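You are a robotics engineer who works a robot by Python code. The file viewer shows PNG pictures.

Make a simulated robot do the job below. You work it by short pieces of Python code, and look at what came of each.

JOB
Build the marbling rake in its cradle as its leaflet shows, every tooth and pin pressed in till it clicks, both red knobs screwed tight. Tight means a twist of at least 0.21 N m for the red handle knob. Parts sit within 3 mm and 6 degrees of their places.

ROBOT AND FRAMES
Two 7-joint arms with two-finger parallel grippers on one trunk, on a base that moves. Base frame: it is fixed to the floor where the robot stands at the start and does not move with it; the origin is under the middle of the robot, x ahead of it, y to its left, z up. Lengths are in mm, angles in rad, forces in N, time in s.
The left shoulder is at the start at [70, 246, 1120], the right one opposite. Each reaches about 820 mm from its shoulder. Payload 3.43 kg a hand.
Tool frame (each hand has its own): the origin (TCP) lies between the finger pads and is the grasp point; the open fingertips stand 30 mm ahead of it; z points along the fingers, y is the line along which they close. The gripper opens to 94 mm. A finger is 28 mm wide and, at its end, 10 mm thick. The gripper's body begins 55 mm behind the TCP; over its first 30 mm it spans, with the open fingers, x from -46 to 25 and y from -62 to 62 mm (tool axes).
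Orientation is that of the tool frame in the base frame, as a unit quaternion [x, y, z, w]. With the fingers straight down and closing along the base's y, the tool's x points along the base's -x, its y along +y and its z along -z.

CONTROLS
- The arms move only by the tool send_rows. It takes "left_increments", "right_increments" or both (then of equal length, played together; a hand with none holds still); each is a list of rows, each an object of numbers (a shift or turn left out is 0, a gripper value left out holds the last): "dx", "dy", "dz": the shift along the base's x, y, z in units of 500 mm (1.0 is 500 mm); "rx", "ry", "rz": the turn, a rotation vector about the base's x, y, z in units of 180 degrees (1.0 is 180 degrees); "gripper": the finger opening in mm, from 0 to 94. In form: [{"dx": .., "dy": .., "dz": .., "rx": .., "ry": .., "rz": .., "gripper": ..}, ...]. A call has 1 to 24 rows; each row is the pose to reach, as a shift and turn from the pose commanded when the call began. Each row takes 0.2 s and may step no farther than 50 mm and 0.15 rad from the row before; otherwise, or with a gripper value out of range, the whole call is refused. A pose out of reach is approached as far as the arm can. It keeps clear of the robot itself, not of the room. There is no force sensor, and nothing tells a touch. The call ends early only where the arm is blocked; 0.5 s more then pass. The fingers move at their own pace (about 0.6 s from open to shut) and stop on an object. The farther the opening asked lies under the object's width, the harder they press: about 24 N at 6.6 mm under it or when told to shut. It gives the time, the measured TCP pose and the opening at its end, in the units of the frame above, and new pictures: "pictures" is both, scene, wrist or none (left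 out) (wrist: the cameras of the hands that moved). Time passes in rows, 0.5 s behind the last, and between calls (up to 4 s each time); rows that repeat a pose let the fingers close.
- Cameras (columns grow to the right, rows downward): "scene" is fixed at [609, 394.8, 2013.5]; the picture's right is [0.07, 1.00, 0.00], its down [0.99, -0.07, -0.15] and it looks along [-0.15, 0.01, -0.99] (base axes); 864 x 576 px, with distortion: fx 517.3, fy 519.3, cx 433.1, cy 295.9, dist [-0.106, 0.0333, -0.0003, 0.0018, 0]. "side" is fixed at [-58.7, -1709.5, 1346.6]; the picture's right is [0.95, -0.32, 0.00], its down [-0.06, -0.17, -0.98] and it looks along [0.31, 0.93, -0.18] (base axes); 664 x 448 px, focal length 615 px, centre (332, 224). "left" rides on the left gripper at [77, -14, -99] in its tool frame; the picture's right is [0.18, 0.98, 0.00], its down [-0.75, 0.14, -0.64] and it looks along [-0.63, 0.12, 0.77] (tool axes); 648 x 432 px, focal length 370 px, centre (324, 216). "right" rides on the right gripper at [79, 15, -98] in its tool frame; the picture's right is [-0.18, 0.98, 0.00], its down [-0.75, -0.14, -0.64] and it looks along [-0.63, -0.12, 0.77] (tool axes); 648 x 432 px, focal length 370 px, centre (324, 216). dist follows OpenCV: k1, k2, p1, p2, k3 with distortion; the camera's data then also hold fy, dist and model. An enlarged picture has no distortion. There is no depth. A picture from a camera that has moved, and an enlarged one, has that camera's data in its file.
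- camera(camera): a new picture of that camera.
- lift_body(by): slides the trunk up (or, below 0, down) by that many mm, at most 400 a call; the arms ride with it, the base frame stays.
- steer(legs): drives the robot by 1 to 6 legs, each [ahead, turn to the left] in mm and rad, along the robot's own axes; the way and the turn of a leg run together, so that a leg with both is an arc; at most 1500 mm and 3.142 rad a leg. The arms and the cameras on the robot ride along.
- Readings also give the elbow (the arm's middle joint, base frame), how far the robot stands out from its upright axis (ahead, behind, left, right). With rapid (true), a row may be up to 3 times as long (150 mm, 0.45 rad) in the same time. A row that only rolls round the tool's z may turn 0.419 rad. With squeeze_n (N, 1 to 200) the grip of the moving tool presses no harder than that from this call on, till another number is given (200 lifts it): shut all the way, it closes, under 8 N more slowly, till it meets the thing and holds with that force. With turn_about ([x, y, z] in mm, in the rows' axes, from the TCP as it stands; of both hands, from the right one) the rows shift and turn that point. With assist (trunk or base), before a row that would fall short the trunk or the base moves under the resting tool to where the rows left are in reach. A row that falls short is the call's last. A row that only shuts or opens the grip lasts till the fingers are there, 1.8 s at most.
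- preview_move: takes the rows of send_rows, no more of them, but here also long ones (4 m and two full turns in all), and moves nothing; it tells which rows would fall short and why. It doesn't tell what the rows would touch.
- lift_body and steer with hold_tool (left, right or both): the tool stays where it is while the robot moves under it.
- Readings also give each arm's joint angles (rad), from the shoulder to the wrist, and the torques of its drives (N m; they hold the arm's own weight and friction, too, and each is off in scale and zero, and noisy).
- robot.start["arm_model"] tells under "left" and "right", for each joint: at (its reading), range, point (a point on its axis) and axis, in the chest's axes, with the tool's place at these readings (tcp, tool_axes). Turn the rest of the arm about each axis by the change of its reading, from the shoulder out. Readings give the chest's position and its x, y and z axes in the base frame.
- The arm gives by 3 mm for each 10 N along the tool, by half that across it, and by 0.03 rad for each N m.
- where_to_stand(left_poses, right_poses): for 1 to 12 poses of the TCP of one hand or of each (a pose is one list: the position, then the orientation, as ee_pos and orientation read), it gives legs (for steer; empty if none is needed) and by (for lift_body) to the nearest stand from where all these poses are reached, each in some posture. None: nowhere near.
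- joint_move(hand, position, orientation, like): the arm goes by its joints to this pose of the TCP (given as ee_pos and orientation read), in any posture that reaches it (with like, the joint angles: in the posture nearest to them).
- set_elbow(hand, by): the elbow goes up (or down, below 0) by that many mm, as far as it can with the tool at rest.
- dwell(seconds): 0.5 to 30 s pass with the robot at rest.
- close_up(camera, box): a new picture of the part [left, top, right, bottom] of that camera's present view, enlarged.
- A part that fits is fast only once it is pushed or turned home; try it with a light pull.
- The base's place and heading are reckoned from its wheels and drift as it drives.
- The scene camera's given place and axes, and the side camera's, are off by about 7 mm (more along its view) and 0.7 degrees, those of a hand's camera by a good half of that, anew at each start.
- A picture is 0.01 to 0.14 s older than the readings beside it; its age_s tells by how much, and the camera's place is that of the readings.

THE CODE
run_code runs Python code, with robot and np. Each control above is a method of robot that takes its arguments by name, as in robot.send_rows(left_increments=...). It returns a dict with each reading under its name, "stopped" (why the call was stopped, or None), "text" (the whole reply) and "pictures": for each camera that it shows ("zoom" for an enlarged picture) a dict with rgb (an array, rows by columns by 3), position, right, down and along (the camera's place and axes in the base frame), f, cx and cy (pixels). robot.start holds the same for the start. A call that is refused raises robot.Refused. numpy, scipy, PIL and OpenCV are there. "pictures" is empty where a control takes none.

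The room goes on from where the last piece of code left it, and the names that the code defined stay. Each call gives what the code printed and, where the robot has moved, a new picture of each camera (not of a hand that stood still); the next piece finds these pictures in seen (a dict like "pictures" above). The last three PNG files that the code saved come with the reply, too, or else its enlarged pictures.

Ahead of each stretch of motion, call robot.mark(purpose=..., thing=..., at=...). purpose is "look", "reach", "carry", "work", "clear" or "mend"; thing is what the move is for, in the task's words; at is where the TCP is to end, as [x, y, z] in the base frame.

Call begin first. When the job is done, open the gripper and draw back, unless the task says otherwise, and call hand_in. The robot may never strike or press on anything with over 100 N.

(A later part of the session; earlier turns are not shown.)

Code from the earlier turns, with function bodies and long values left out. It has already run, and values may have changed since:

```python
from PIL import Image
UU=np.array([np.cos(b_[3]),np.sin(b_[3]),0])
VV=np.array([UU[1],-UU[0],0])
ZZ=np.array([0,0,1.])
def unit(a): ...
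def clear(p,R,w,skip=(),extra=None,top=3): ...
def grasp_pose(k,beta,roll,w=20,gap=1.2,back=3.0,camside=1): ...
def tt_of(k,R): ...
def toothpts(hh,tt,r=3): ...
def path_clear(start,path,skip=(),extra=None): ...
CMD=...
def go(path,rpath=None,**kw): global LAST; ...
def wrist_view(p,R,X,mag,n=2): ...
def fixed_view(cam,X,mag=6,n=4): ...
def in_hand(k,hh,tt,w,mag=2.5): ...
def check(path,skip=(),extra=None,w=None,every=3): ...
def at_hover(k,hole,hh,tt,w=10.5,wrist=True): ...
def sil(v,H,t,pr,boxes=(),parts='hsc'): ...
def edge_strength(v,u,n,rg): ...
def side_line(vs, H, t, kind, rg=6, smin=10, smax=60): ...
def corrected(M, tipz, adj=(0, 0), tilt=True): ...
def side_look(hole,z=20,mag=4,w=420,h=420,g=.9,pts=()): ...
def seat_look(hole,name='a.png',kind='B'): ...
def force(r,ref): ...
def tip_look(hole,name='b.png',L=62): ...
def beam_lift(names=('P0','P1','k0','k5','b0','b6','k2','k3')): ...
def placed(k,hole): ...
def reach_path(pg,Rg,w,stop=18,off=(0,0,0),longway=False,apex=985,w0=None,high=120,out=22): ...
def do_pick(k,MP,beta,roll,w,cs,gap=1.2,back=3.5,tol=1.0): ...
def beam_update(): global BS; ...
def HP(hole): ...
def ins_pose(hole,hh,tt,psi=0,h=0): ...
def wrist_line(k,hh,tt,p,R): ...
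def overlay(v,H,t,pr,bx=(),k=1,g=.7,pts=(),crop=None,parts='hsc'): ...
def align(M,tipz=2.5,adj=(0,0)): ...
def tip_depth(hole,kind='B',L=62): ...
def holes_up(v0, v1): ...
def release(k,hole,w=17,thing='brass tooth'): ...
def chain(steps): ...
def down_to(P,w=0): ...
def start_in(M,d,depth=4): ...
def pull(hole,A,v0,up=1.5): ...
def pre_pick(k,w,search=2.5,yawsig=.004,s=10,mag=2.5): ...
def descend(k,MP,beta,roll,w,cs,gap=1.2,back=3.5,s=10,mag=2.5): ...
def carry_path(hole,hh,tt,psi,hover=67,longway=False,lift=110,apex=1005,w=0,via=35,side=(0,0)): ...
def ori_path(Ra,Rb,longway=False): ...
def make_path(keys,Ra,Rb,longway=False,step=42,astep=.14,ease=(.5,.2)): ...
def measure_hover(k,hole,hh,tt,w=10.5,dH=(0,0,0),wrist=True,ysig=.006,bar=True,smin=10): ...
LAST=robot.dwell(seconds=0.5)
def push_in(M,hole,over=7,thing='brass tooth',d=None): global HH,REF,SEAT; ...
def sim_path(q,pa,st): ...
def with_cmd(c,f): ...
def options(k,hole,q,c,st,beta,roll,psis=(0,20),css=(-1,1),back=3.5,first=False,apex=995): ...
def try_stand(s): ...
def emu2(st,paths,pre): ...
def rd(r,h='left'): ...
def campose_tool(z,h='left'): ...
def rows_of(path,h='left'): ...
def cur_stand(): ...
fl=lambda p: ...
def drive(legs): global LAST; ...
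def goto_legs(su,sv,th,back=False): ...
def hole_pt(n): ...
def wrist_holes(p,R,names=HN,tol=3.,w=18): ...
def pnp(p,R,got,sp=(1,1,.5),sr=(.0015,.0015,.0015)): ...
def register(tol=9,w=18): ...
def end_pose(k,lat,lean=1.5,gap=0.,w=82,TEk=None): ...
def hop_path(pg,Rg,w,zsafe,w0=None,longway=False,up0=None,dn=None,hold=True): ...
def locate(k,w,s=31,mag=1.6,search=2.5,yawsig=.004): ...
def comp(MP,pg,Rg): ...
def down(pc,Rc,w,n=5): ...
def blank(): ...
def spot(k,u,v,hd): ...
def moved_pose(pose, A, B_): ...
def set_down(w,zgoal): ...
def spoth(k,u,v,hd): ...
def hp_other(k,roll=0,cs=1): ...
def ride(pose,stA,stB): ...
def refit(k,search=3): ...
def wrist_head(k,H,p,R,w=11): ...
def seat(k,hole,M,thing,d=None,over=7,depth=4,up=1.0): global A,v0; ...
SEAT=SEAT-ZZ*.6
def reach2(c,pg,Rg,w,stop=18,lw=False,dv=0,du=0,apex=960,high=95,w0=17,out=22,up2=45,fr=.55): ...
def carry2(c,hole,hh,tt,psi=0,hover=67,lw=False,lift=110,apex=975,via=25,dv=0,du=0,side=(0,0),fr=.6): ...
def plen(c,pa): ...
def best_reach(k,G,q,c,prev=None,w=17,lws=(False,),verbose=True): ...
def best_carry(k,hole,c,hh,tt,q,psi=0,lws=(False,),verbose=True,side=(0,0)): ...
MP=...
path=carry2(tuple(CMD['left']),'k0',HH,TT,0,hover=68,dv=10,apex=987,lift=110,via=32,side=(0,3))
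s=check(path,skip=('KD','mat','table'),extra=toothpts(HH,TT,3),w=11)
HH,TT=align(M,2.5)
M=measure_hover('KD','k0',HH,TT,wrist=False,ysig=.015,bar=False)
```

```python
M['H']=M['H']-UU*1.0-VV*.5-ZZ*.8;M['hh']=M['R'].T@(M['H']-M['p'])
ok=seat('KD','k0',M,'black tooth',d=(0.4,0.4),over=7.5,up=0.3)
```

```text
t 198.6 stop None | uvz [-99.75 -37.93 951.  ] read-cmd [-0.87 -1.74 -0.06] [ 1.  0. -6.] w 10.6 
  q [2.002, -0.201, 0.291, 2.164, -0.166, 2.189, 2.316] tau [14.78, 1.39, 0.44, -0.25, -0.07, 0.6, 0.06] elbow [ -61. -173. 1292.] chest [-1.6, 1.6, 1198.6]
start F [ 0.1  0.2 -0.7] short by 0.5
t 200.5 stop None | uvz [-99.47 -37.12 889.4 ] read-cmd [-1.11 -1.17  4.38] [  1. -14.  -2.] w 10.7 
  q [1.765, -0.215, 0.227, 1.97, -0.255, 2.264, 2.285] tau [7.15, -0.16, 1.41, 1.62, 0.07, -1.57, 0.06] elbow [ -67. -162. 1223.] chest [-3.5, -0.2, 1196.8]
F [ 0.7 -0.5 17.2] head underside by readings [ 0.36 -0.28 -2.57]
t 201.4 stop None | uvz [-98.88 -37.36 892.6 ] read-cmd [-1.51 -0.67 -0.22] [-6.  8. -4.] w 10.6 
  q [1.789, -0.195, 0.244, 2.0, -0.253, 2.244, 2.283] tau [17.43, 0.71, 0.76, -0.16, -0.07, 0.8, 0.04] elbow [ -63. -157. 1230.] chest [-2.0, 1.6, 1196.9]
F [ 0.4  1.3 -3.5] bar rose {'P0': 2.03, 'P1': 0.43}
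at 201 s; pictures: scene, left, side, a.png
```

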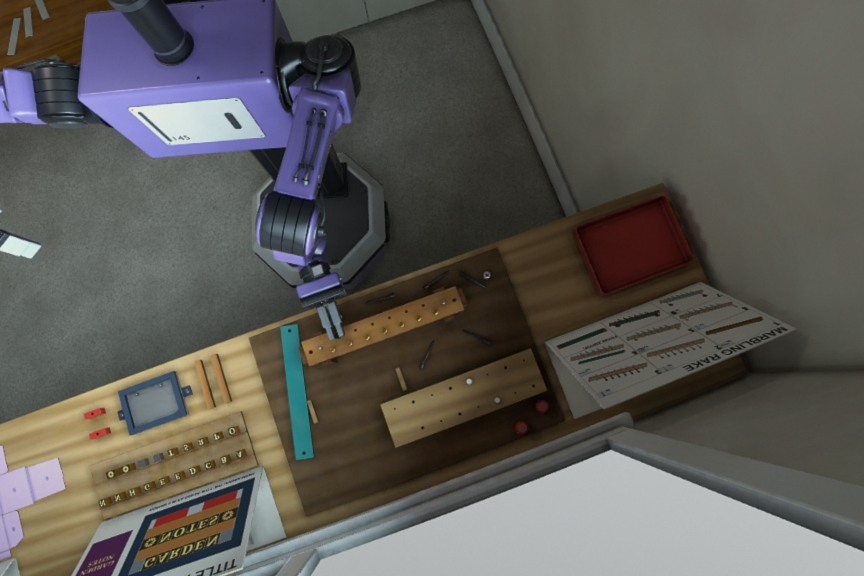

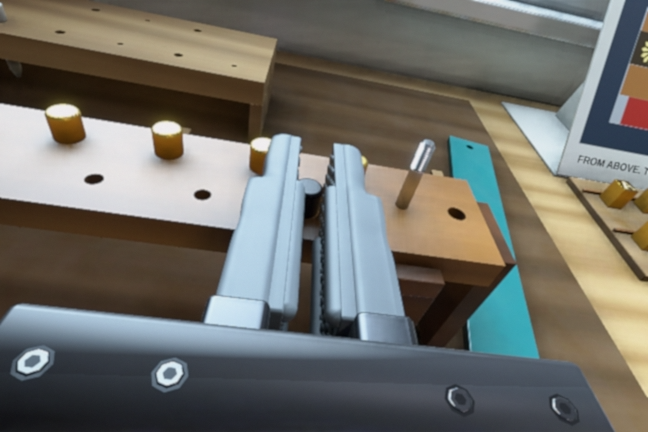

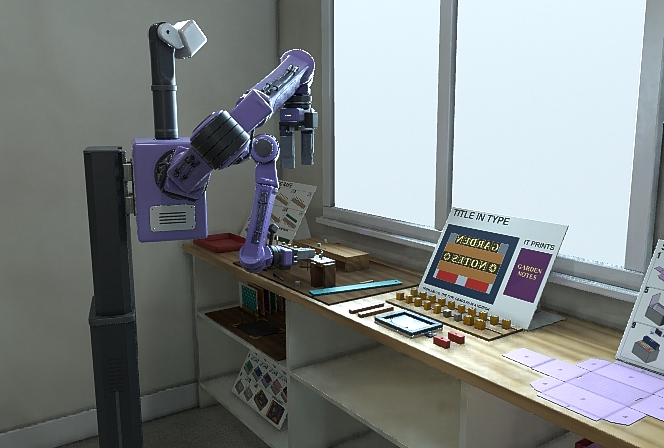

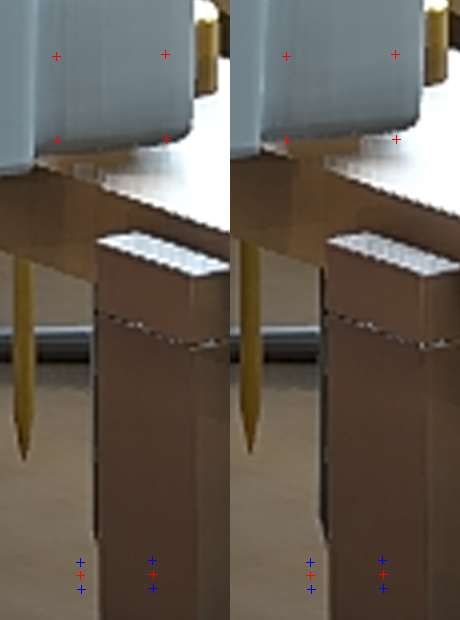

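```python
SEAT=SEAT-ZZ*.3;release('KD','k0',w=17,thing='black tooth')
k='KA';refit(k);q0=LAST['left_joint angles'];cc=tuple(CMD['left']);st1=cur_stand()
for cs in (1,-1):
    be=87 if cs>0 else 84
    G=grasp_pose(k,be,6,17,1.2,3.3,cs);print(cs,G[2],clear(G[0],G[1],17,skip=(k,'mat','table'),top=3))
    o=best_reach(k,G,q0,cc)
    if o: o2=best_carry(k,'k2',G[:2],G[2],tt_of(k,G[1]),o[0]['q'],side=(0,-6))
blank()
```

```text
t 202.7 stop None | uvz [-99.8  -35.34 890.3 ] read-cmd [ 0.69 -0.98  0.08] [-3.  5. -4.] w 16.7 
  q [1.782, -0.197, 0.241, 1.99, -0.253, 2.244, 2.281] tau [15.13, 1.3, 0.93, -0.16, -0.05, 0.5, 0.07] elbow [ -64. -160. 1228.] chest [-2.0, 1.6, 1197.0]
KA moved [-0.  -0.3 -0. ] 0.002 (108, 0.71)
1 [-11.47  -0.    26.72] [(8.6, 'beam'), (36.9, 'BB'), (39.2, 'BC')]
  reach {'lw': False, 'dv': 30, 'apex': 945, 'high': 90, 'n': 20, 'L': 283, 'mg': np.float64(0.14), 'sc': 65, 'cl': (24.3, 'beam'), 'q': array([1.75, 1.24, 0.78, 2.08, 0.87, 1.12, 2.43])}
  reach {'lw': False, 'dv': 0, 'apex': 945, 'high': 90, 'n': 20, 'L': 277, 'mg': np.float64(0.07), 'sc': 65, 'cl': (24.3, 'beam'), 'q': array([1.75, 1.24, 0.78, 2.08, 0.87, 1.12, 2.43])}
  carry {'lw': False, 'dv': 60, 'apex': 965, 'lift': 100, 'n': 20, 'L': 246, 'mg': np.float64(0.09), 'sc': 109, 'cl': (20.0, 'beam'), 'q': array([ 1.47,  0.74,  0.6 ,  2.11, -1.29,  2.37,  1.53])}
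  carry {'lw': False, 'dv': 60, 'apex': 965, 'lift': 120, 'n': 20, 'L': 255, 'mg': np.float64(0.08), 'sc': 109, 'cl': (20.2, 'beam'), 'q': array([ 1.47,  0.74,  0.6 ,  2.11, -1.29,  2.37,  1.53])}
-1 [11.5  -0.   27.98] [(7.8, 'beam'), (35.9, 'BB'), (39.3, 'BC')]
  reach {'lw': False, 'dv': 30, 'apex': 945, 'high': 90, 'n': 21, 'L': 289, 'mg': np.float64(0.13), 'sc': 65, 'cl': (23.9, 'beam'), 'q': array([ 2.2 ,  0.26, -0.12,  2.08,  0.62, -0.01,  0.87])}
  reach {'lw': False, 'dv': 60, 'apex': 945, 'high': 90, 'n': 21, 'L': 306, 'mg': np.float64(0.21), 'sc': 65, 'cl': (23.4, 'BG'), 'q': array([ 2.2 ,  0.26, -0.12,  2.08,  0.62, -0.01,  0.87])}
  carry {'lw': False, 'dv': 60, 'apex': 965, 'lift': 100, 'n': 20, 'L': 250, 'mg': np.float64(0.08), 'sc': 36, 'cl': (19.1, 'beam'), 'q': array([ 1.81, -0.17,  0.06,  2.14, -0.3 ,  2.21, -0.64])}
  carry {'lw': False, 'dv': 60, 'apex': 990, 'lift': 100, 'n': 20, 'L': 263, 'mg': np.float64(0.05), 'sc': 32, 'cl': (25.5, 'BG'), 'q': array([ 1.81, -0.17,  0.06,  2.14, -0.3 ,  2.21, -0.64])}
at 203 s; pictures: scene, left, side, a.png
```

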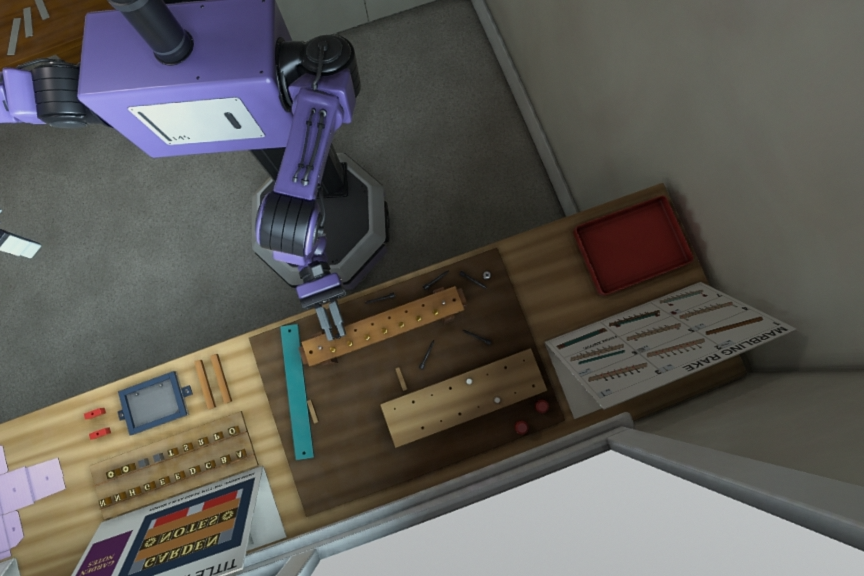

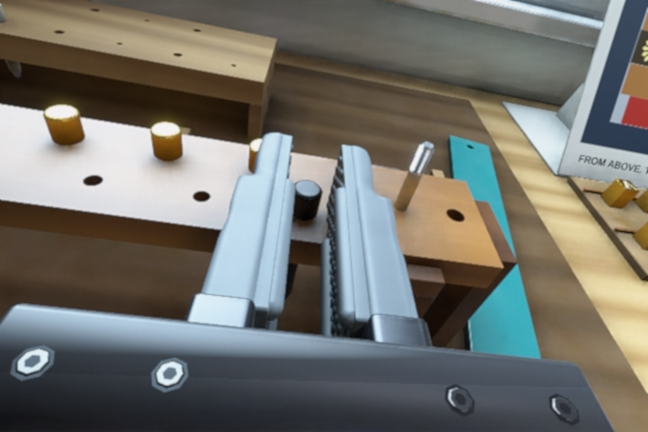

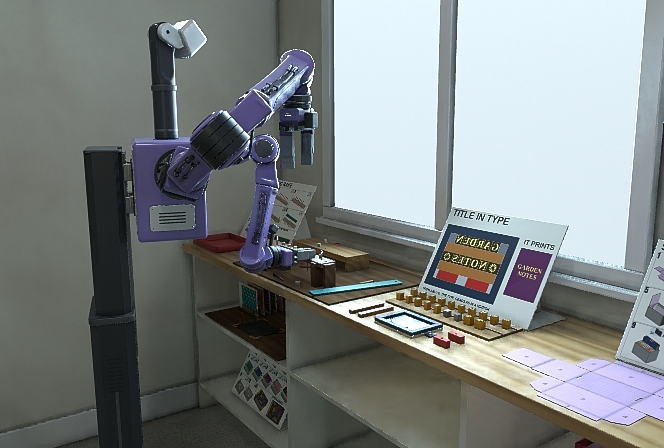

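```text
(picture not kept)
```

```python
G=grasp_pose(k,87,6,17,1.2,3.3,1)
path=reach2(cc,G[0],G[1],17,dv=30,apex=955,high=95,up2=50)
s=check(path,skip=('mat','table'))
if 'every row' in s:
    robot.mark(purpose='reach',thing='black tooth',at=fl(G[0]))
    go(path);MP=pre_pick(k,16.6,s=15);print(clear(MP[0],MP[1],17,skip=(k,)))
    Image.fromarray(tip_depth('k0')[0]).save('b.png')
```

```text
21 rows; clear: KD:2 KD:22 stud-1:34 BF:38 BG:40 BG:39 BG:39 BG:41 beam:42 beam:42 beam:42 beam:44 beam:47 beam:47 beam:42 beam:37 beam:29 beam:24 KA:18 KA:11 KA:11
  sim err 0.0 min margin [0.87 0.24 1.8  0.13 1.97 0.6  0.6 ] end [1.81 1.27 0.76 2.12 0.88 1.17 2.4 ] [ 306.73 -228.76 1201.45]
   every row is in reach
t 207.3 stop None | uvz [ 50.91 -73.29 836.8 ] read-cmd [ 1.31 -0.87 -1.01] [-1. -1. -1.] w 16.7 
  q [2.012, 1.166, 0.511, 2.11, 0.967, 1.037, 2.492] tau [12.43, -4.44, 5.44, 0.84, -0.12, -0.07, 0.05] elbow [ 292. -214. 1234.] chest [-0.7, 0.8, 1200.4]
pose-cmd [ 0.8  -0.57 -0.18] [-1.5 -1.1  0.8] tooth shift [0.21 0.51 0.  ] yaw mrad 2.7 (56, 0.57)
[(18.7, 'mat'), (22.9, 'beam'), (23.8, 'table')]
at 207 s; pictures: scene, left, side, a.png, b.png
```

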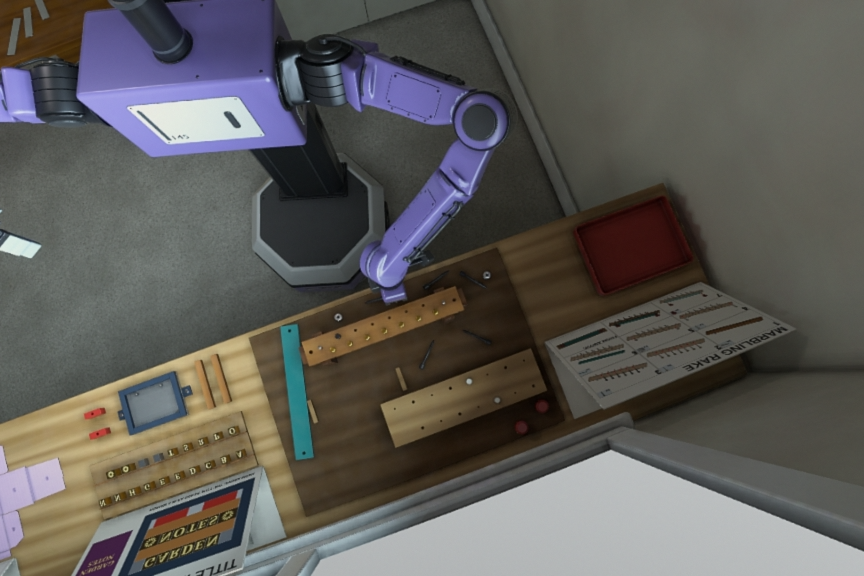

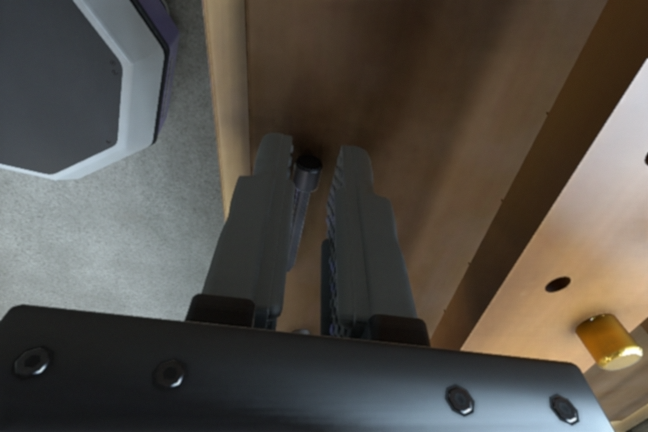

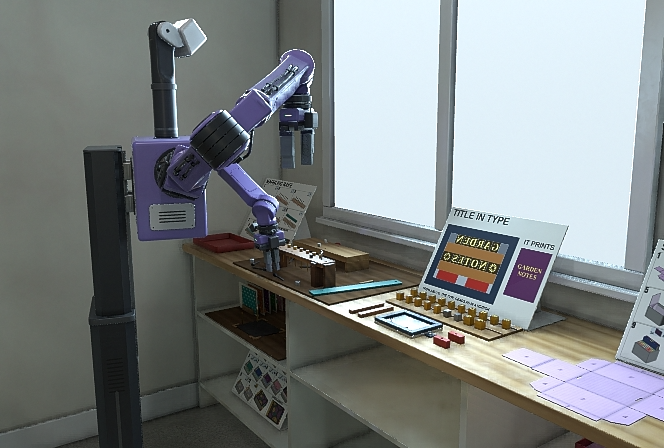

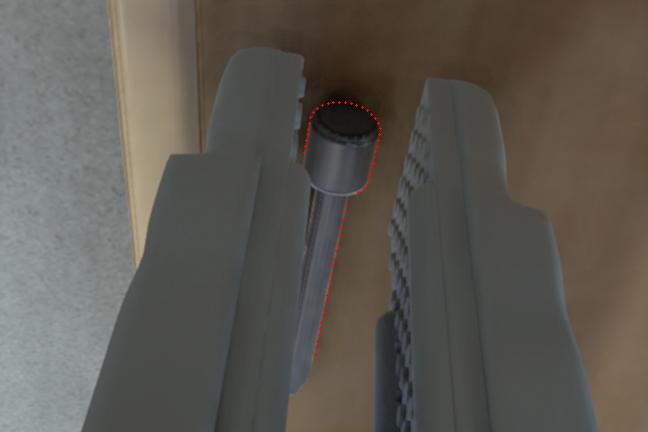

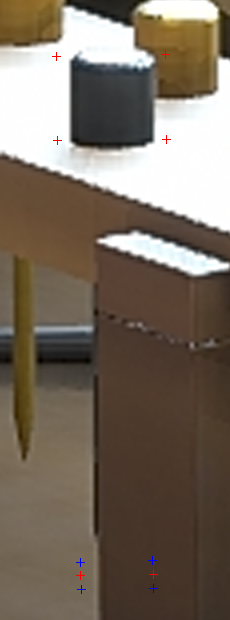

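```python
HH,TT=do_pick(k,MP,87,6,17,1,gap=1.2,back=3.3,tol=1.2)
print(HH,TT,LAST['left_gripper_width']);TT=unit(TT+[0,0,-.01]);HH=HH-[0,0,.8]
path=carry2(tuple(CMD['left']),'k2',HH,TT,0,hover=68,dv=60,apex=985,lift=105,side=(0,-3))
s=check(path,skip=(k,'mat','table'),extra=toothpts(HH,TT,3),w=11);blank()
```

```text
t 208.4 stop None | uvz [ 52.96 -72.15 821.2 ] read-cmd [ 0.61 -0.06  1.11] [-3. -2. -3.] w 16.7 
  q [1.95, 1.134, 0.525, 2.073, 0.958, 0.988, 2.527] tau [12.02, -4.59, 5.14, 0.42, -0.16, -0.15, 0.08] elbow [ 285. -206. 1226.] chest [-0.6, 0.8, 1200.4]
head in tool [-11.38  -0.05  28.32] wanted [-11.47   0.    26.72] (48, 0.6)
t 209.1 stop None | uvz [ 52.3  -72.03 820.2 ] read-cmd [ 0.8  -0.77  1.7 ] [-4. -6. -3.] w 10.9 
  q [1.944, 1.136, 0.525, 2.073, 0.951, 0.981, 2.534] tau [10.95, -3.79, 4.13, 1.14, 0.11, 0.09, 0.04] elbow [ 287. -208. 1224.] chest [-0.8, 0.6, 1200.5]
[-11.47   0.    26.72] [-1.    0.    0.05] 10.9
20 rows; clear: beam:18 beam:28 beam:30 beam:33 beam:42 beam:46 beam:49 beam:45 beam:43 beam:40 beam:37 beam:35 beam:33 BG:31 BG:28 BG:26 BG:24 beam:14 beam:6 beam:6
  sim err 0.0 min margin [0.62 0.88 2.05 0.07 1.83 0.38 0.52] end [ 1.88  0.49  0.32  2.3  -1.03  2.49  1.7 ] [ 124.65 -126.55 1252.39]
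   every row is in reach
at 209 s; pictures: scene, left, side, a.png
```

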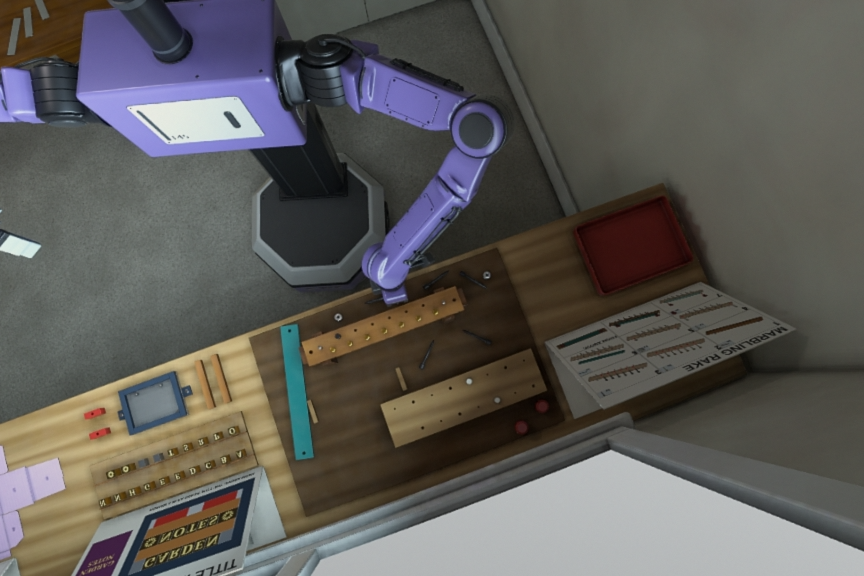

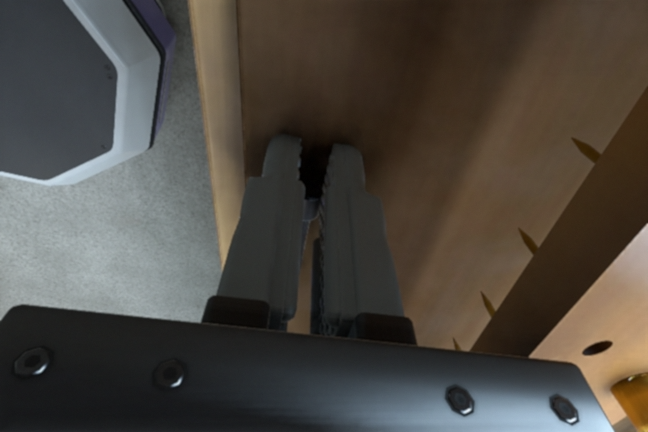

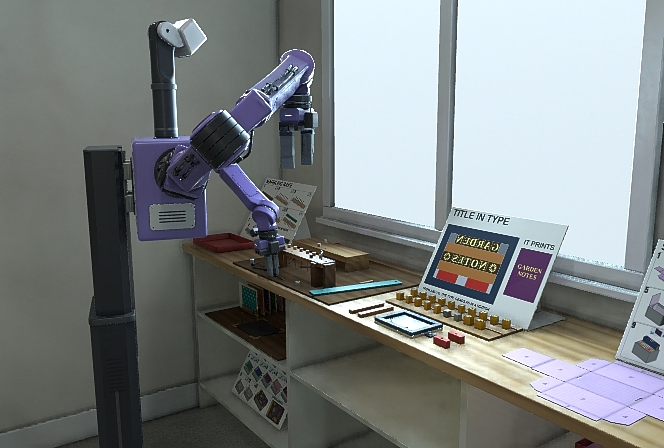

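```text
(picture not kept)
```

```python
robot.mark(purpose='carry',thing='black tooth',at=fl(ins_pose('k2',HH,TT,0,0)[0]))
go(path);M=measure_hover(k,'k2',HH,TT,wrist=False,ysig=.015);print(M['hh'],M['tt'])
```

```text
t 213.5 stop None | uvz [-21.94 -36.48 958.1 ] read-cmd [ 0.95 -1.93  0.41] [2. 1. 1.] w 10.9 
  q [1.962, 0.23, 0.216, 2.302, -0.759, 2.443, 1.972] tau [14.26, -1.22, 1.79, 0.52, -0.12, 0.23, 0.07] elbow [  59. -133. 1282.] chest [-1.3, 1.0, 1197.8]
bar shift [0.03 0.5  0.03] n 6 res 0.1
readings: tip-hole [-0.89  0.16  6.09] pose-cmd [ 0.59 -1.22  0.12] [3.1 2.2 0.4]
side line 0.18 -0.018 0.87 | head-hole [-1.    0.97 73.76] tip-hole [-0.22  1.29  5.77] tilt mrad [11.  5.] vs readings [ 0.14  0.73 -0.32] (131, 0.79)
[-11.76  -0.14  26.66] [-1.   -0.01  0.05]
at 213 s; pictures: scene, left, side, a.png
```

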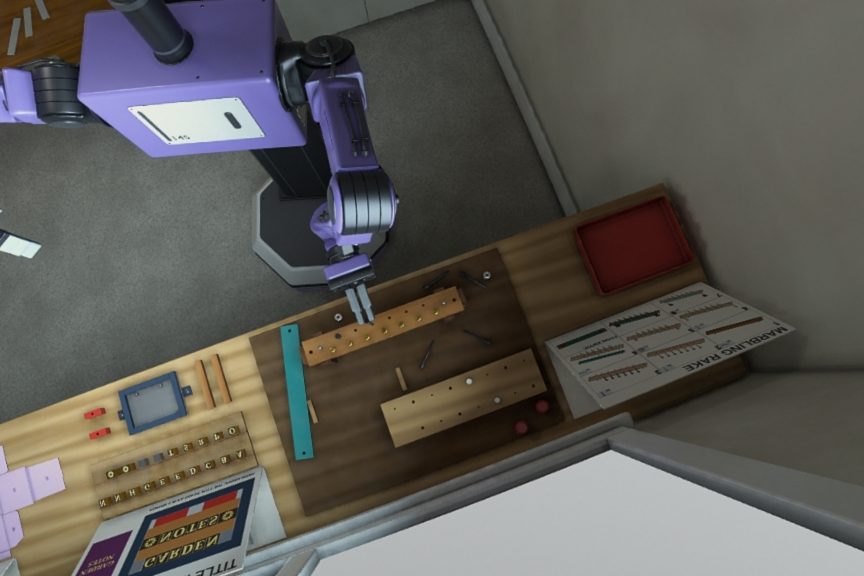

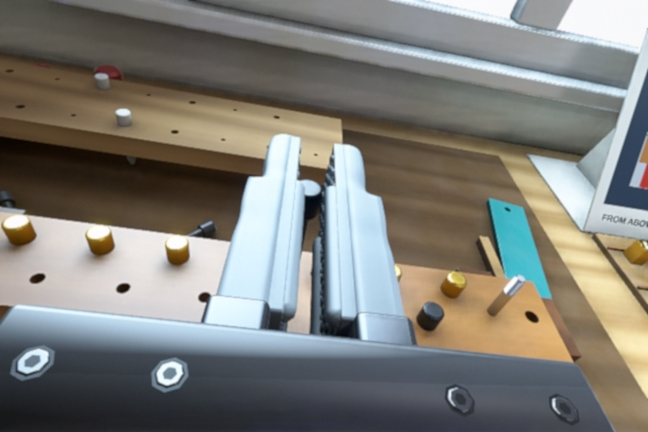

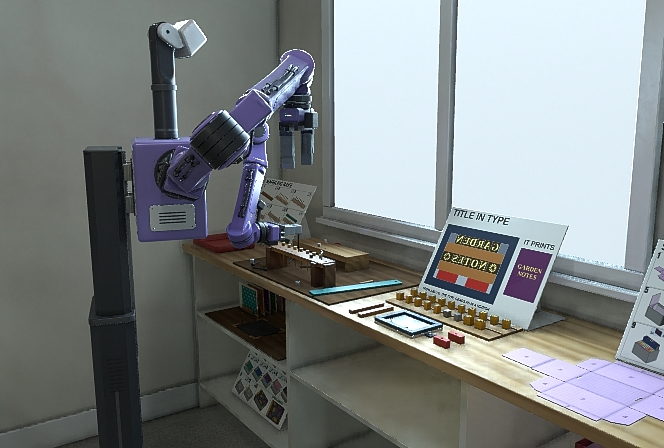

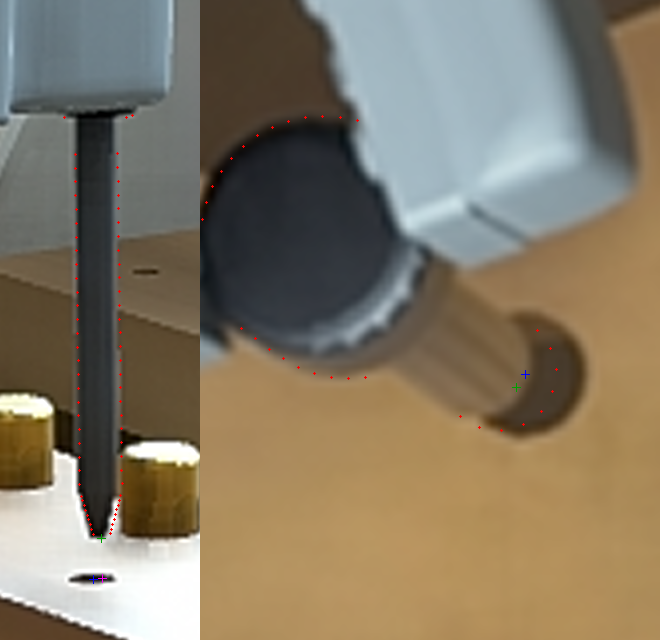

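```python
M['t']=unit(M['t']-(UU*1.0+VV*.6)/68);M['tt']=M['R'].T@M['t']
ok=seat(k,'k2',M,'black tooth',d=(1.3,-0.2),over=7,up=0.3)
```

```text
t 214.6 stop None | uvz [-19.24 -38.17 946.5 ] read-cmd [-0.87 -1.01 -1.42] [2. 4. 1.] w 10.9 
  q [1.922, 0.213, 0.206, 2.274, -0.773, 2.464, 1.981] tau [14.34, -0.11, 1.65, 0.43, -0.08, 0.25, 0.03] elbow [  51. -131. 1267.] chest [-1.2, 0.9, 1197.8]
start F [-0.3 -0.5  0.3] short by -1.6
t 216.5 stop None | uvz [-20.88 -36.89 888.4 ] read-cmd [ 0.26 -1.48  3.9 ] [  9. -14.   5.] w 11.0 
  q [1.709, 0.15, 0.197, 2.077, -0.806, 2.52, 1.995] tau [8.09, -1.75, 1.11, 1.65, -0.12, -1.33, 0.08] elbow [  34. -124. 1209.] chest [-3.5, 1.0, 1198.8]
F [ 2.  -2.  16.7] head underside by readings [-0.83  0.77 -1.25]
t 217.4 stop None | uvz [-20.64 -37.34 890.1 ] read-cmd [-0.24 -1.38 -1.7 ] [ 1. 10.  1.] w 10.9 
  q [1.73, 0.171, 0.208, 2.107, -0.798, 2.491, 1.997] tau [17.97, -0.51, 2.09, 0.62, -0.53, 0.36, 0.06] elbow [  36. -124. 1214.] chest [-0.4, 0.7, 1198.2]
F [ 1.3  1.7 -6.3] bar rose {'k1': 1.12, 'P0': 0.82}
at 217 s; pictures: scene, left, side, a.png
```

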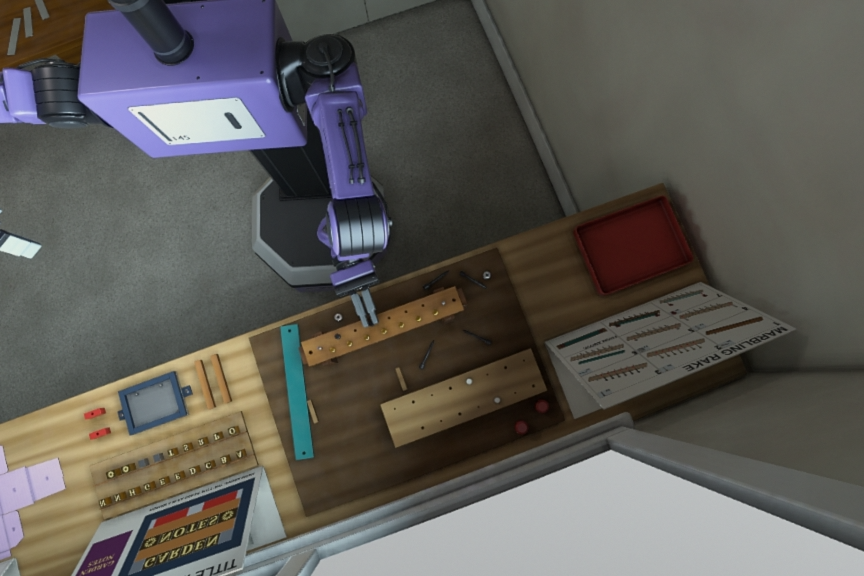

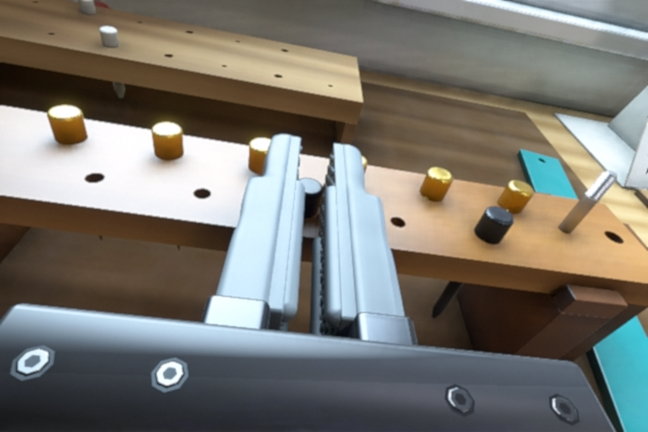

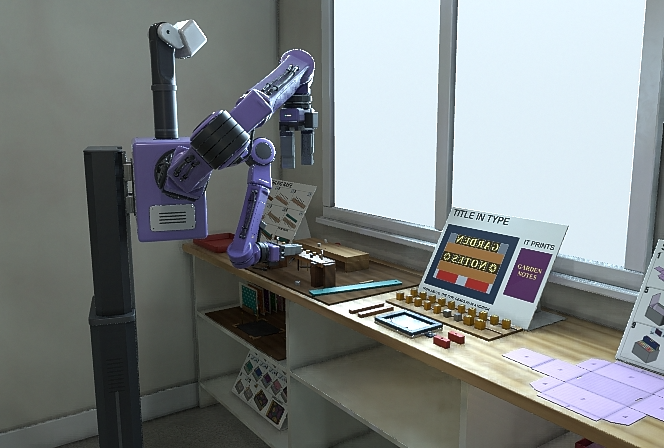

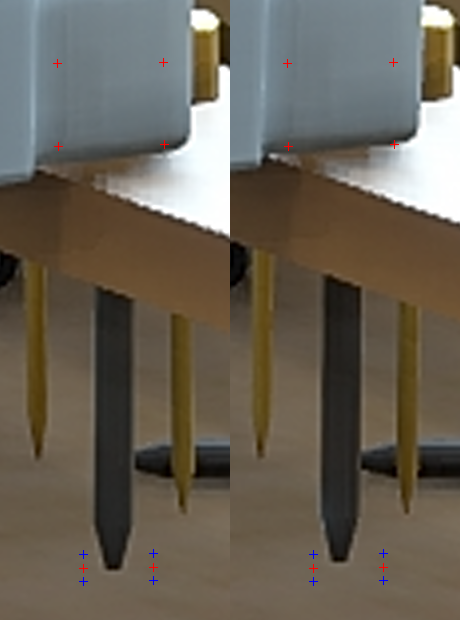

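```python
release(k,'k2',w=17,thing='black tooth')
k='KB';refit(k);q0=LAST['left_joint angles'];cc=tuple(CMD['left']);st1=cur_stand()
for ro in (-5,-7,-9):
    G=grasp_pose(k,87,ro,17,1.2,3.3,1);print(ro,G[2],clear(G[0],G[1],17,skip=(k,'mat','table'),top=4))
G=grasp_pose(k,87,-7,17,1.2,3.3,1)
o=best_reach(k,G,q0,cc)
for hole,psi in (('k5',0),('k5',12),('k4',0),('k3',0)):
    print(hole,psi,clear(*ins_pose(hole,G[2],tt_of(k,G[1]),psi,0),17,skip=(k,),top=3));o2=best_carry(k,hole,G[:2],G[2],tt_of(k,G[1]),o[0]['q'],psi=psi,side=(0,-6))
blank()
```

```text
t 218.4 stop None | uvz [-21.26 -37.01 889.6 ] read-cmd [ 0.26 -1.88  0.1 ] [2. 1. 1.] w 16.7 
  q [1.719, 0.159, 0.201, 2.098, -0.805, 2.51, 1.997] tau [15.62, -0.57, 1.33, 0.69, -0.08, 0.25, 0.03] elbow [  37. -122. 1211.] chest [-0.5, 0.4, 1198.4]
KB moved [-0.2 -0.2 -0. ] -0.001 (108, 0.51)
-5 [-11.48   0.    26.43] [(6.2, 'beam'), (6.7, 'leg1'), (23.7, 'stud1'), (26.0, 'BD')]
-7 [-11.45  -0.    27.01] [(7.7, 'leg1'), (8.1, 'beam'), (26.8, 'stud1'), (28.9, 'BD')]
-9 [-11.42   0.    27.59] [(8.7, 'leg1'), (9.8, 'beam'), (30.0, 'stud1'), (31.6, 'BB')]
  reach {'lw': False, 'dv': 30, 'apex': 945, 'high': 90, 'n': 20, 'L': 262, 'mg': np.float64(0.08), 'sc': 63, 'cl': (12.9, 'beam'), 'q': array([ 2.2 ,  0.29, -0.23,  2.05,  0.87,  0.  ,  0.91])}
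  reach {'lw': False, 'dv': 60, 'apex': 945, 'high': 90, 'n': 20, 'L': 282, 'mg': np.float64(0.14), 'sc': 61, 'cl': (12.9, 'beam'), 'q': array([ 2.2 ,  0.29, -0.23,  2.05,  0.92,  0.  ,  0.86])}
k5 0 [(3.2, 'beam'), (12.3, 'leg1'), (14.2, 'BB')]
  carry {'lw': False, 'dv': 60, 'apex': 965, 'lift': 100, 'n': 19, 'L': 222, 'mg': np.float64(0.06), 'sc': 78, 'cl': (14.5, 'stud1'), 'q': array([ 1.62,  1.15,  0.34,  2.16, -1.41,  2.02,  1.81])}
  carry {'lw': False, 'dv': 60, 'apex': 965, 'lift': 120, 'n': 20, 'L': 229, 'mg': np.float64(0.06), 'sc': 67, 'cl': (15.4, 'stud1'), 'q': array([ 1.62,  1.15,  0.34,  2.16, -1.41,  2.02,  1.81])}
k5 12 [(3.2, 'beam'), (10.6, 'BB'), (15.6, 'leg1')]
  carry {'lw': False, 'dv': 60, 'apex': 965, 'lift': 100, 'n': 20, 'L': 223, 'mg': np.float64(0.07), 'sc': 73, 'cl': (19.0, 'stud1'), 'q': array([ 1.72,  0.58,  0.15,  2.15, -1.06,  2.55,  1.87])}
  carry {'lw': False, 'dv': 60, 'apex': 965, 'lift': 120, 'n': 20, 'L': 230, 'mg': np.float64(0.07), 'sc': 64, 'cl': (19.7, 'stud1'), 'q': array([ 1.73,  0.55,  0.13,  2.15, -1.04,  2.55,  1.9 ])}
k4 0 [(3.2, 'beam'), (14.2, 'BB'), (14.2, 'BC')]
  carry {'lw': False, 'dv': 60, 'apex': 965, 'lift': 100, 'n': 19, 'L': 233, 'mg': np.float64(0.05), 'sc': 77, 'cl': (17.4, 'BB'), 'q': array([ 1.57,  0.98,  0.41,  2.16, -1.37,  2.18,  1.71])}
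  carry {'lw': False, 'dv': 60, 'apex': 965, 'lift': 120, 'n': 20, 'L': 240, 'mg': np.float64(0.05), 'sc': 66, 'cl': (17.6, 'BB'), 'q': array([ 1.57,  0.98,  0.4 ,  2.16, -1.37,  2.19,  1.72])}
k3 0 [(3.2, 'beam'), (14.3, 'BA'), (14.3, 'BC')]
  carry {'lw': False, 'dv': 60, 'apex': 965, 'lift': 100, 'n': 19, 'L': 254, 'mg': np.float64(0.06), 'sc': 76, 'cl': (17.0, 'BC'), 'q': array([ 1.56,  0.78,  0.43,  2.14, -1.31,  2.34,  1.64])}
  carry {'lw': False, 'dv': 60, 'apex': 965, 'lift': 120, 'n': 20, 'L': 263, 'mg': np.float64(0.06), 'sc': 66, 'cl': (17.3, 'BC'), 'q': array([ 1.57,  0.77,  0.42,  2.14, -1.3 ,  2.35,  1.65])}
at 218 s; pictures: scene, left, side, a.png
```

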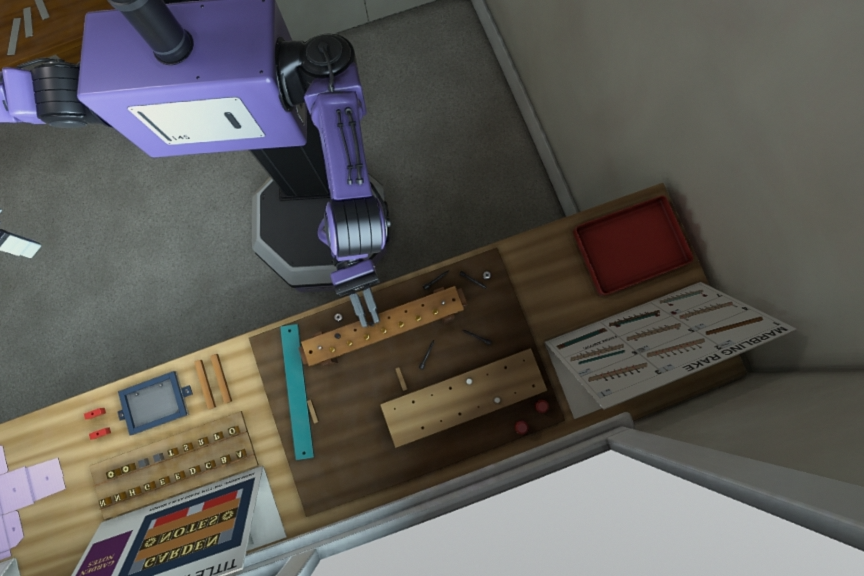

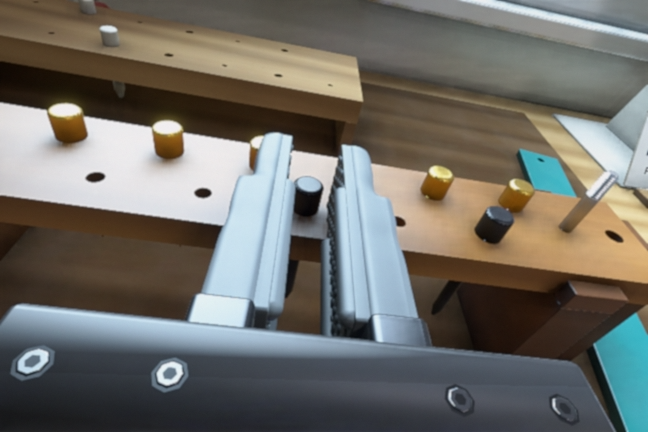

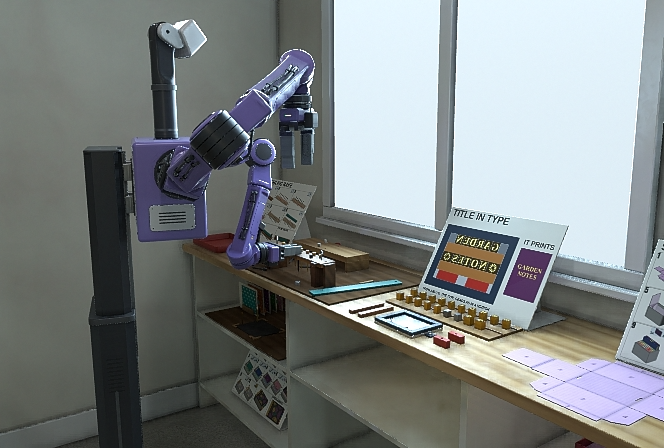

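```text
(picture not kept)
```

```python
path=reach2(cc,G[0],G[1],17,dv=45,apex=955,high=97,up2=50)
s=check(path,skip=('mat','table'))
if 'every row' in s:
    robot.mark(purpose='reach',thing='black tooth',at=fl(G[0]))
    go(path);MP=pre_pick(k,16.6,s=15);print(clear(MP[0],MP[1],17,skip=(k,)))
    Image.fromarray(tip_depth('k2')[0]).save('b.png')
```

```text
20 rows; clear: KA:2 KA:22 KA:33 KA:33 KA:34 BA:34 BA:35 BC:37 BC:37 BC:39 beam:40 beam:40 beam:43 beam:41 beam:32 beam:18 beam:13 leg1:11 leg1:10 leg1:10
  sim err 0.0 min margin [0.3  0.4  2.2  0.1  1.81 0.37 1.  ] end [ 2.26  0.24 -0.26  2.09  0.99 -0.04  0.84] [  82.15 -162.24 1353.04]
   every row is in reach
t 222.7 stop None | uvz [111.84 -65.44 837.4 ] read-cmd [-1.09  0.51 -0.61] [1. 6. 2.] w 16.7 
  q [2.25, 0.234, -0.258, 2.089, 0.894, -0.044, 0.937] tau [14.91, -4.04, -0.44, -1.49, -0.06, 0.12, 0.04] elbow [  84. -167. 1354.] chest [-2.2, 0.6, 1199.3]
pose-cmd [-0.74 -0.23 -0.36] [0.7 5.7 0.3] tooth shift [0.3  0.81 0.  ] yaw mrad -2.0 (40, 0.46)
[(10.6, 'leg1'), (12.8, 'beam'), (18.6, 'mat')]
at 223 s; pictures: scene, left, side, a.png, b.png
```

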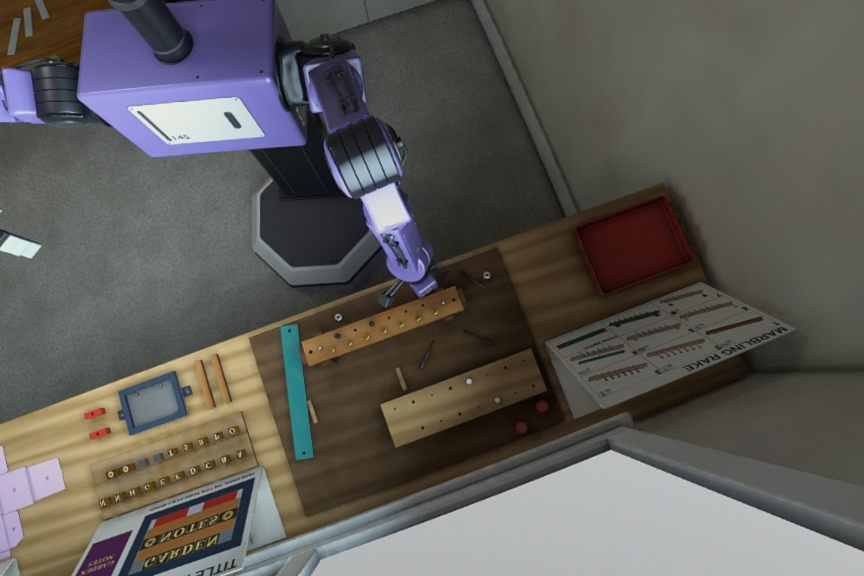

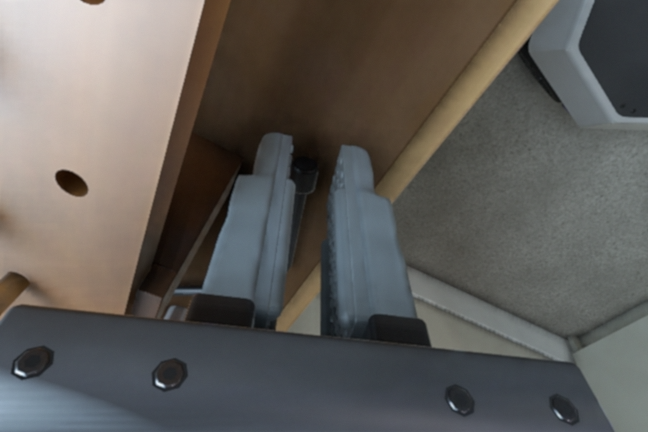

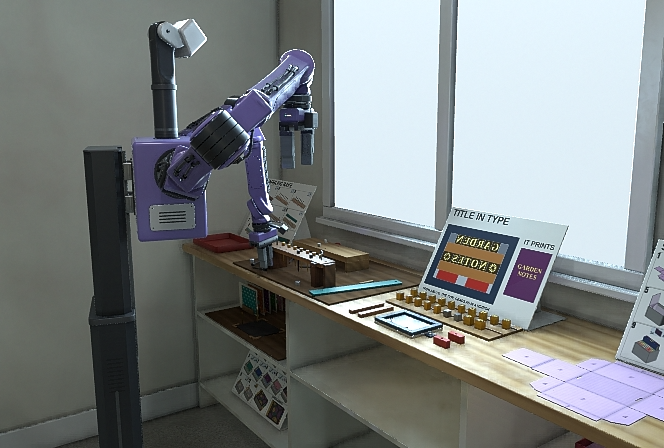

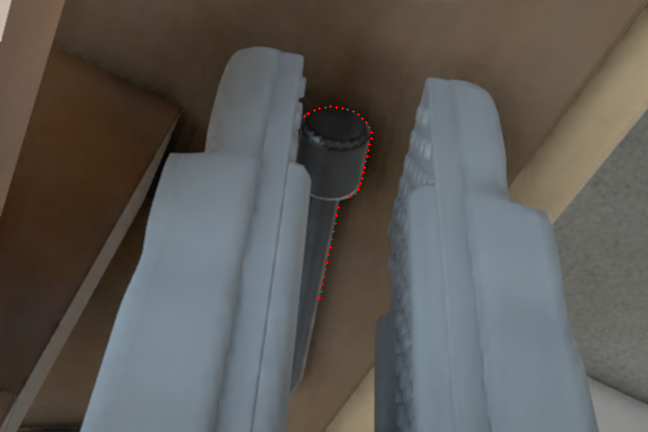

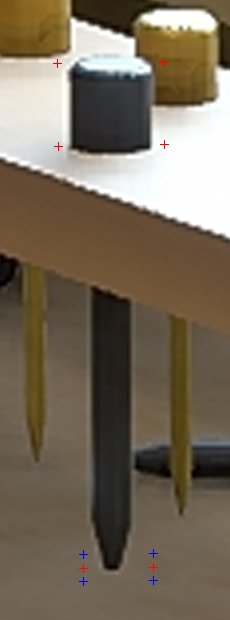

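```python
HH,TT=do_pick(k,MP,87,-7,17,1,gap=1.2,back=3.3,tol=1.5)
print(HH,TT,LAST['left_gripper_width']);TT=unit(TT+[0,0,-.005]);HH=HH-[0,0,.5]
path=carry2(tuple(CMD['left']),'k5',HH,TT,5,hover=68,dv=65,apex=980,lift=110,side=(0,-3))
s=check(path,skip=(k,'mat','table'),extra=toothpts(HH,TT,3),w=11);blank()
```

```text
t 223.8 stop None | uvz [110.42 -59.71 821.  ] read-cmd [ 1.93 -1.39  0.49] [ 4. -0.  3.] w 16.7 
  q [2.199, 0.291, -0.227, 2.047, 0.869, 0.007, 0.908] tau [15.08, -3.79, -0.14, -1.4, -0.07, 0.13, 0.04] elbow [  95. -156. 1337.] chest [-2.3, 0.3, 1199.3]
head in tool [-13.15   0.64  28.14] wanted [-11.45   0.    27.01] (50, 0.27)
t 224.4 stop None | uvz [110.39 -59.61 820.9 ] read-cmd [ 2.03 -1.39  0.39] [ 4. -0.  4.] w 10.5 
  q [2.199, 0.291, -0.227, 2.047, 0.869, 0.007, 0.908] tau [15.0, -4.95, -0.18, -1.17, 0.01, 0.07, 0.08] elbow [  95. -156. 1337.] chest [-2.3, 0.3, 1199.3]
[-13.15   0.    28.14] [-1.    0.    0.05] 10.5
20 rows; clear: leg1:11 beam:16 beam:19 beam:30 stud1:38 stud1:35 stud1:34 stud1:32 stud1:27 stud1:22 stud1:17 stud1:14 stud1:14 stud1:16 BD:21 BD:20 BD:21 beam:13 beam:6 beam:6
  sim err 0.0 min margin [0.18 0.51 2.22 0.06 1.58 0.74 1.23] end [ 2.04  1.13  0.07  2.36 -1.28  2.11  1.71] [ 290.22 -214.09 1230.72]
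   every row is in reach
at 224 s; pictures: scene, left, side, a.png
```

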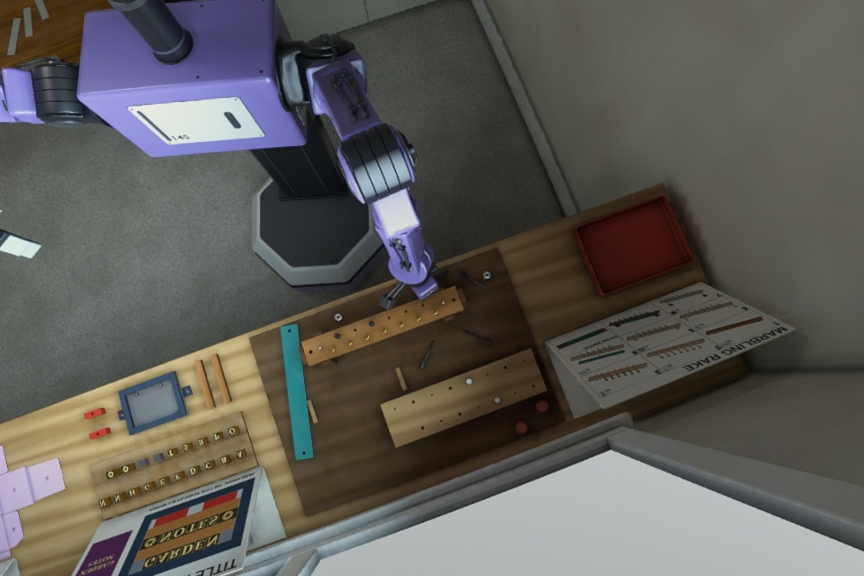

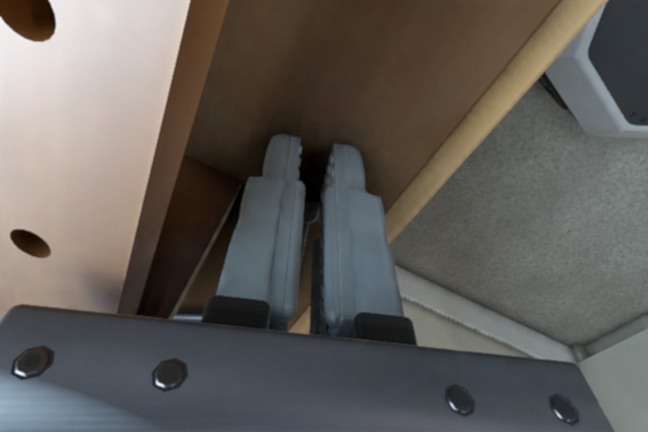

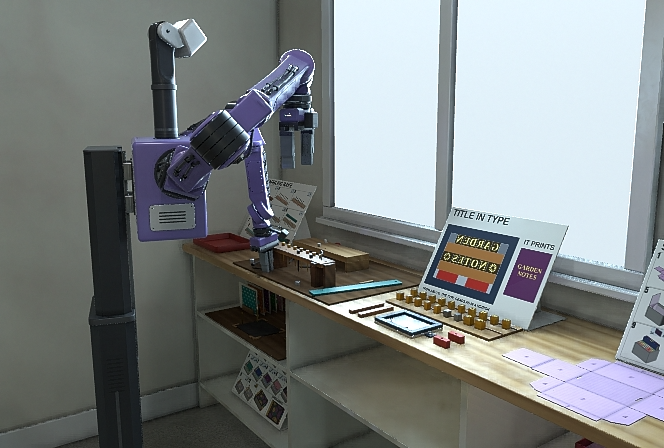

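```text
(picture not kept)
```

```python
best=None;ex=toothpts(HH,TT,3);cc=tuple(CMD['left'])
for du in (-20,-35):
  for apex in (985,998):
    for dv in (65,80):
        pa=carry2(cc,'k5',HH,TT,5,hover=68,dv=dv,du=du,apex=apex,lift=110,via=28,side=(0,-3))
        q1,e,mg,sc,ez=sim_path(LAST['left_joint angles'],pa,st1);cl=min(path_clear(cc,[(a,b,11) for a,b,_ in pa],('mat','table',k),ex)[3:-3])
        print(du,apex,dv,len(pa),round(e,1),mg.min().round(2),cl)
        if e<1 and mg.min()>.04 and (best is None or min(cl[0],24)>best[0]): best=(min(cl[0],24),pa)
path=best[1];s=check(path,skip=(k,'mat','table'),extra=ex,w=11)
if 'every row' in s and best[0]>19:
    robot.mark(purpose='carry',thing='black tooth',at=fl(ins_pose('k5',HH,TT,5,0)[0]))
    go(path);M=measure_hover(k,'k5',HH,TT,wrist=False,ysig=.015);print(M['hh'],M['tt'])
```

```text
-20 985 65 20 0.0 0.04 (23.6, 'BD')
-20 985 80 20 0.0 0.06 (17.7, 'stud1')
-20 998 65 20 0.0 0.03 (23.9, 'BD')
-20 998 80 20 0.0 0.05 (21.6, 'stud1')
-35 985 65 20 0.0 0.04 (24.0, 'BD')
-35 985 80 20 0.0 0.06 (22.8, 'BD')
-35 998 65 20 0.0 0.03 (24.3, 'BD')
-35 998 80 20 0.0 0.05 (23.1, 'BD')
20 rows; clear: leg1:11 beam:16 beam:19 beam:31 beam:41 stud1:43 stud1:45 stud1:42 stud1:38 stud1:34 stud1:33 stud1:33 BD:31 BD:29 BD:27 BD:26 BD:24 beam:14 beam:6 beam:6
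  sim err 0.0 min margin [0.23 0.5  2.23 0.05 1.6  0.66 1.18] end [ 2.06  1.01  0.03  2.36 -1.26  2.19  1.75] [ 268.7  -195.67 1245.01]
   every row is in reach
t 228.8 stop None | uvz [ 96.68 -37.74 960.  ] read-cmd [ 0.89 -0.77  0.52] [-2.  3.  2.] w 10.5 
  q [2.042, 0.969, 0.033, 2.361, -1.251, 2.22, 1.759] tau [10.14, -5.72, 2.7, 1.25, -0.5, 0.04, 0.08] elbow [ 261. -187. 1247.] chest [-2.3, 1.2, 1201.6]
bar shift [-0.63 -0.18  0.13] n 5 res 0.12
readings: tip-hole [-0.26  0.41  6.26] pose-cmd [ 0.28 -0.87  0.33] [-0.7  2.3  0.2]
side line 1.26 -0.006 0.84 | head-hole [-0.36 -0.32 74.04] tip-hole [-0.05 -0.7   6.04] tilt mrad [ 5. -6.] vs readings [-0.1  -0.89 -0.23] (130, 0.66)
[-13.42   0.02  26.76] [-1.   -0.    0.04]
at 229 s; pictures: scene, left, side, a.png
```

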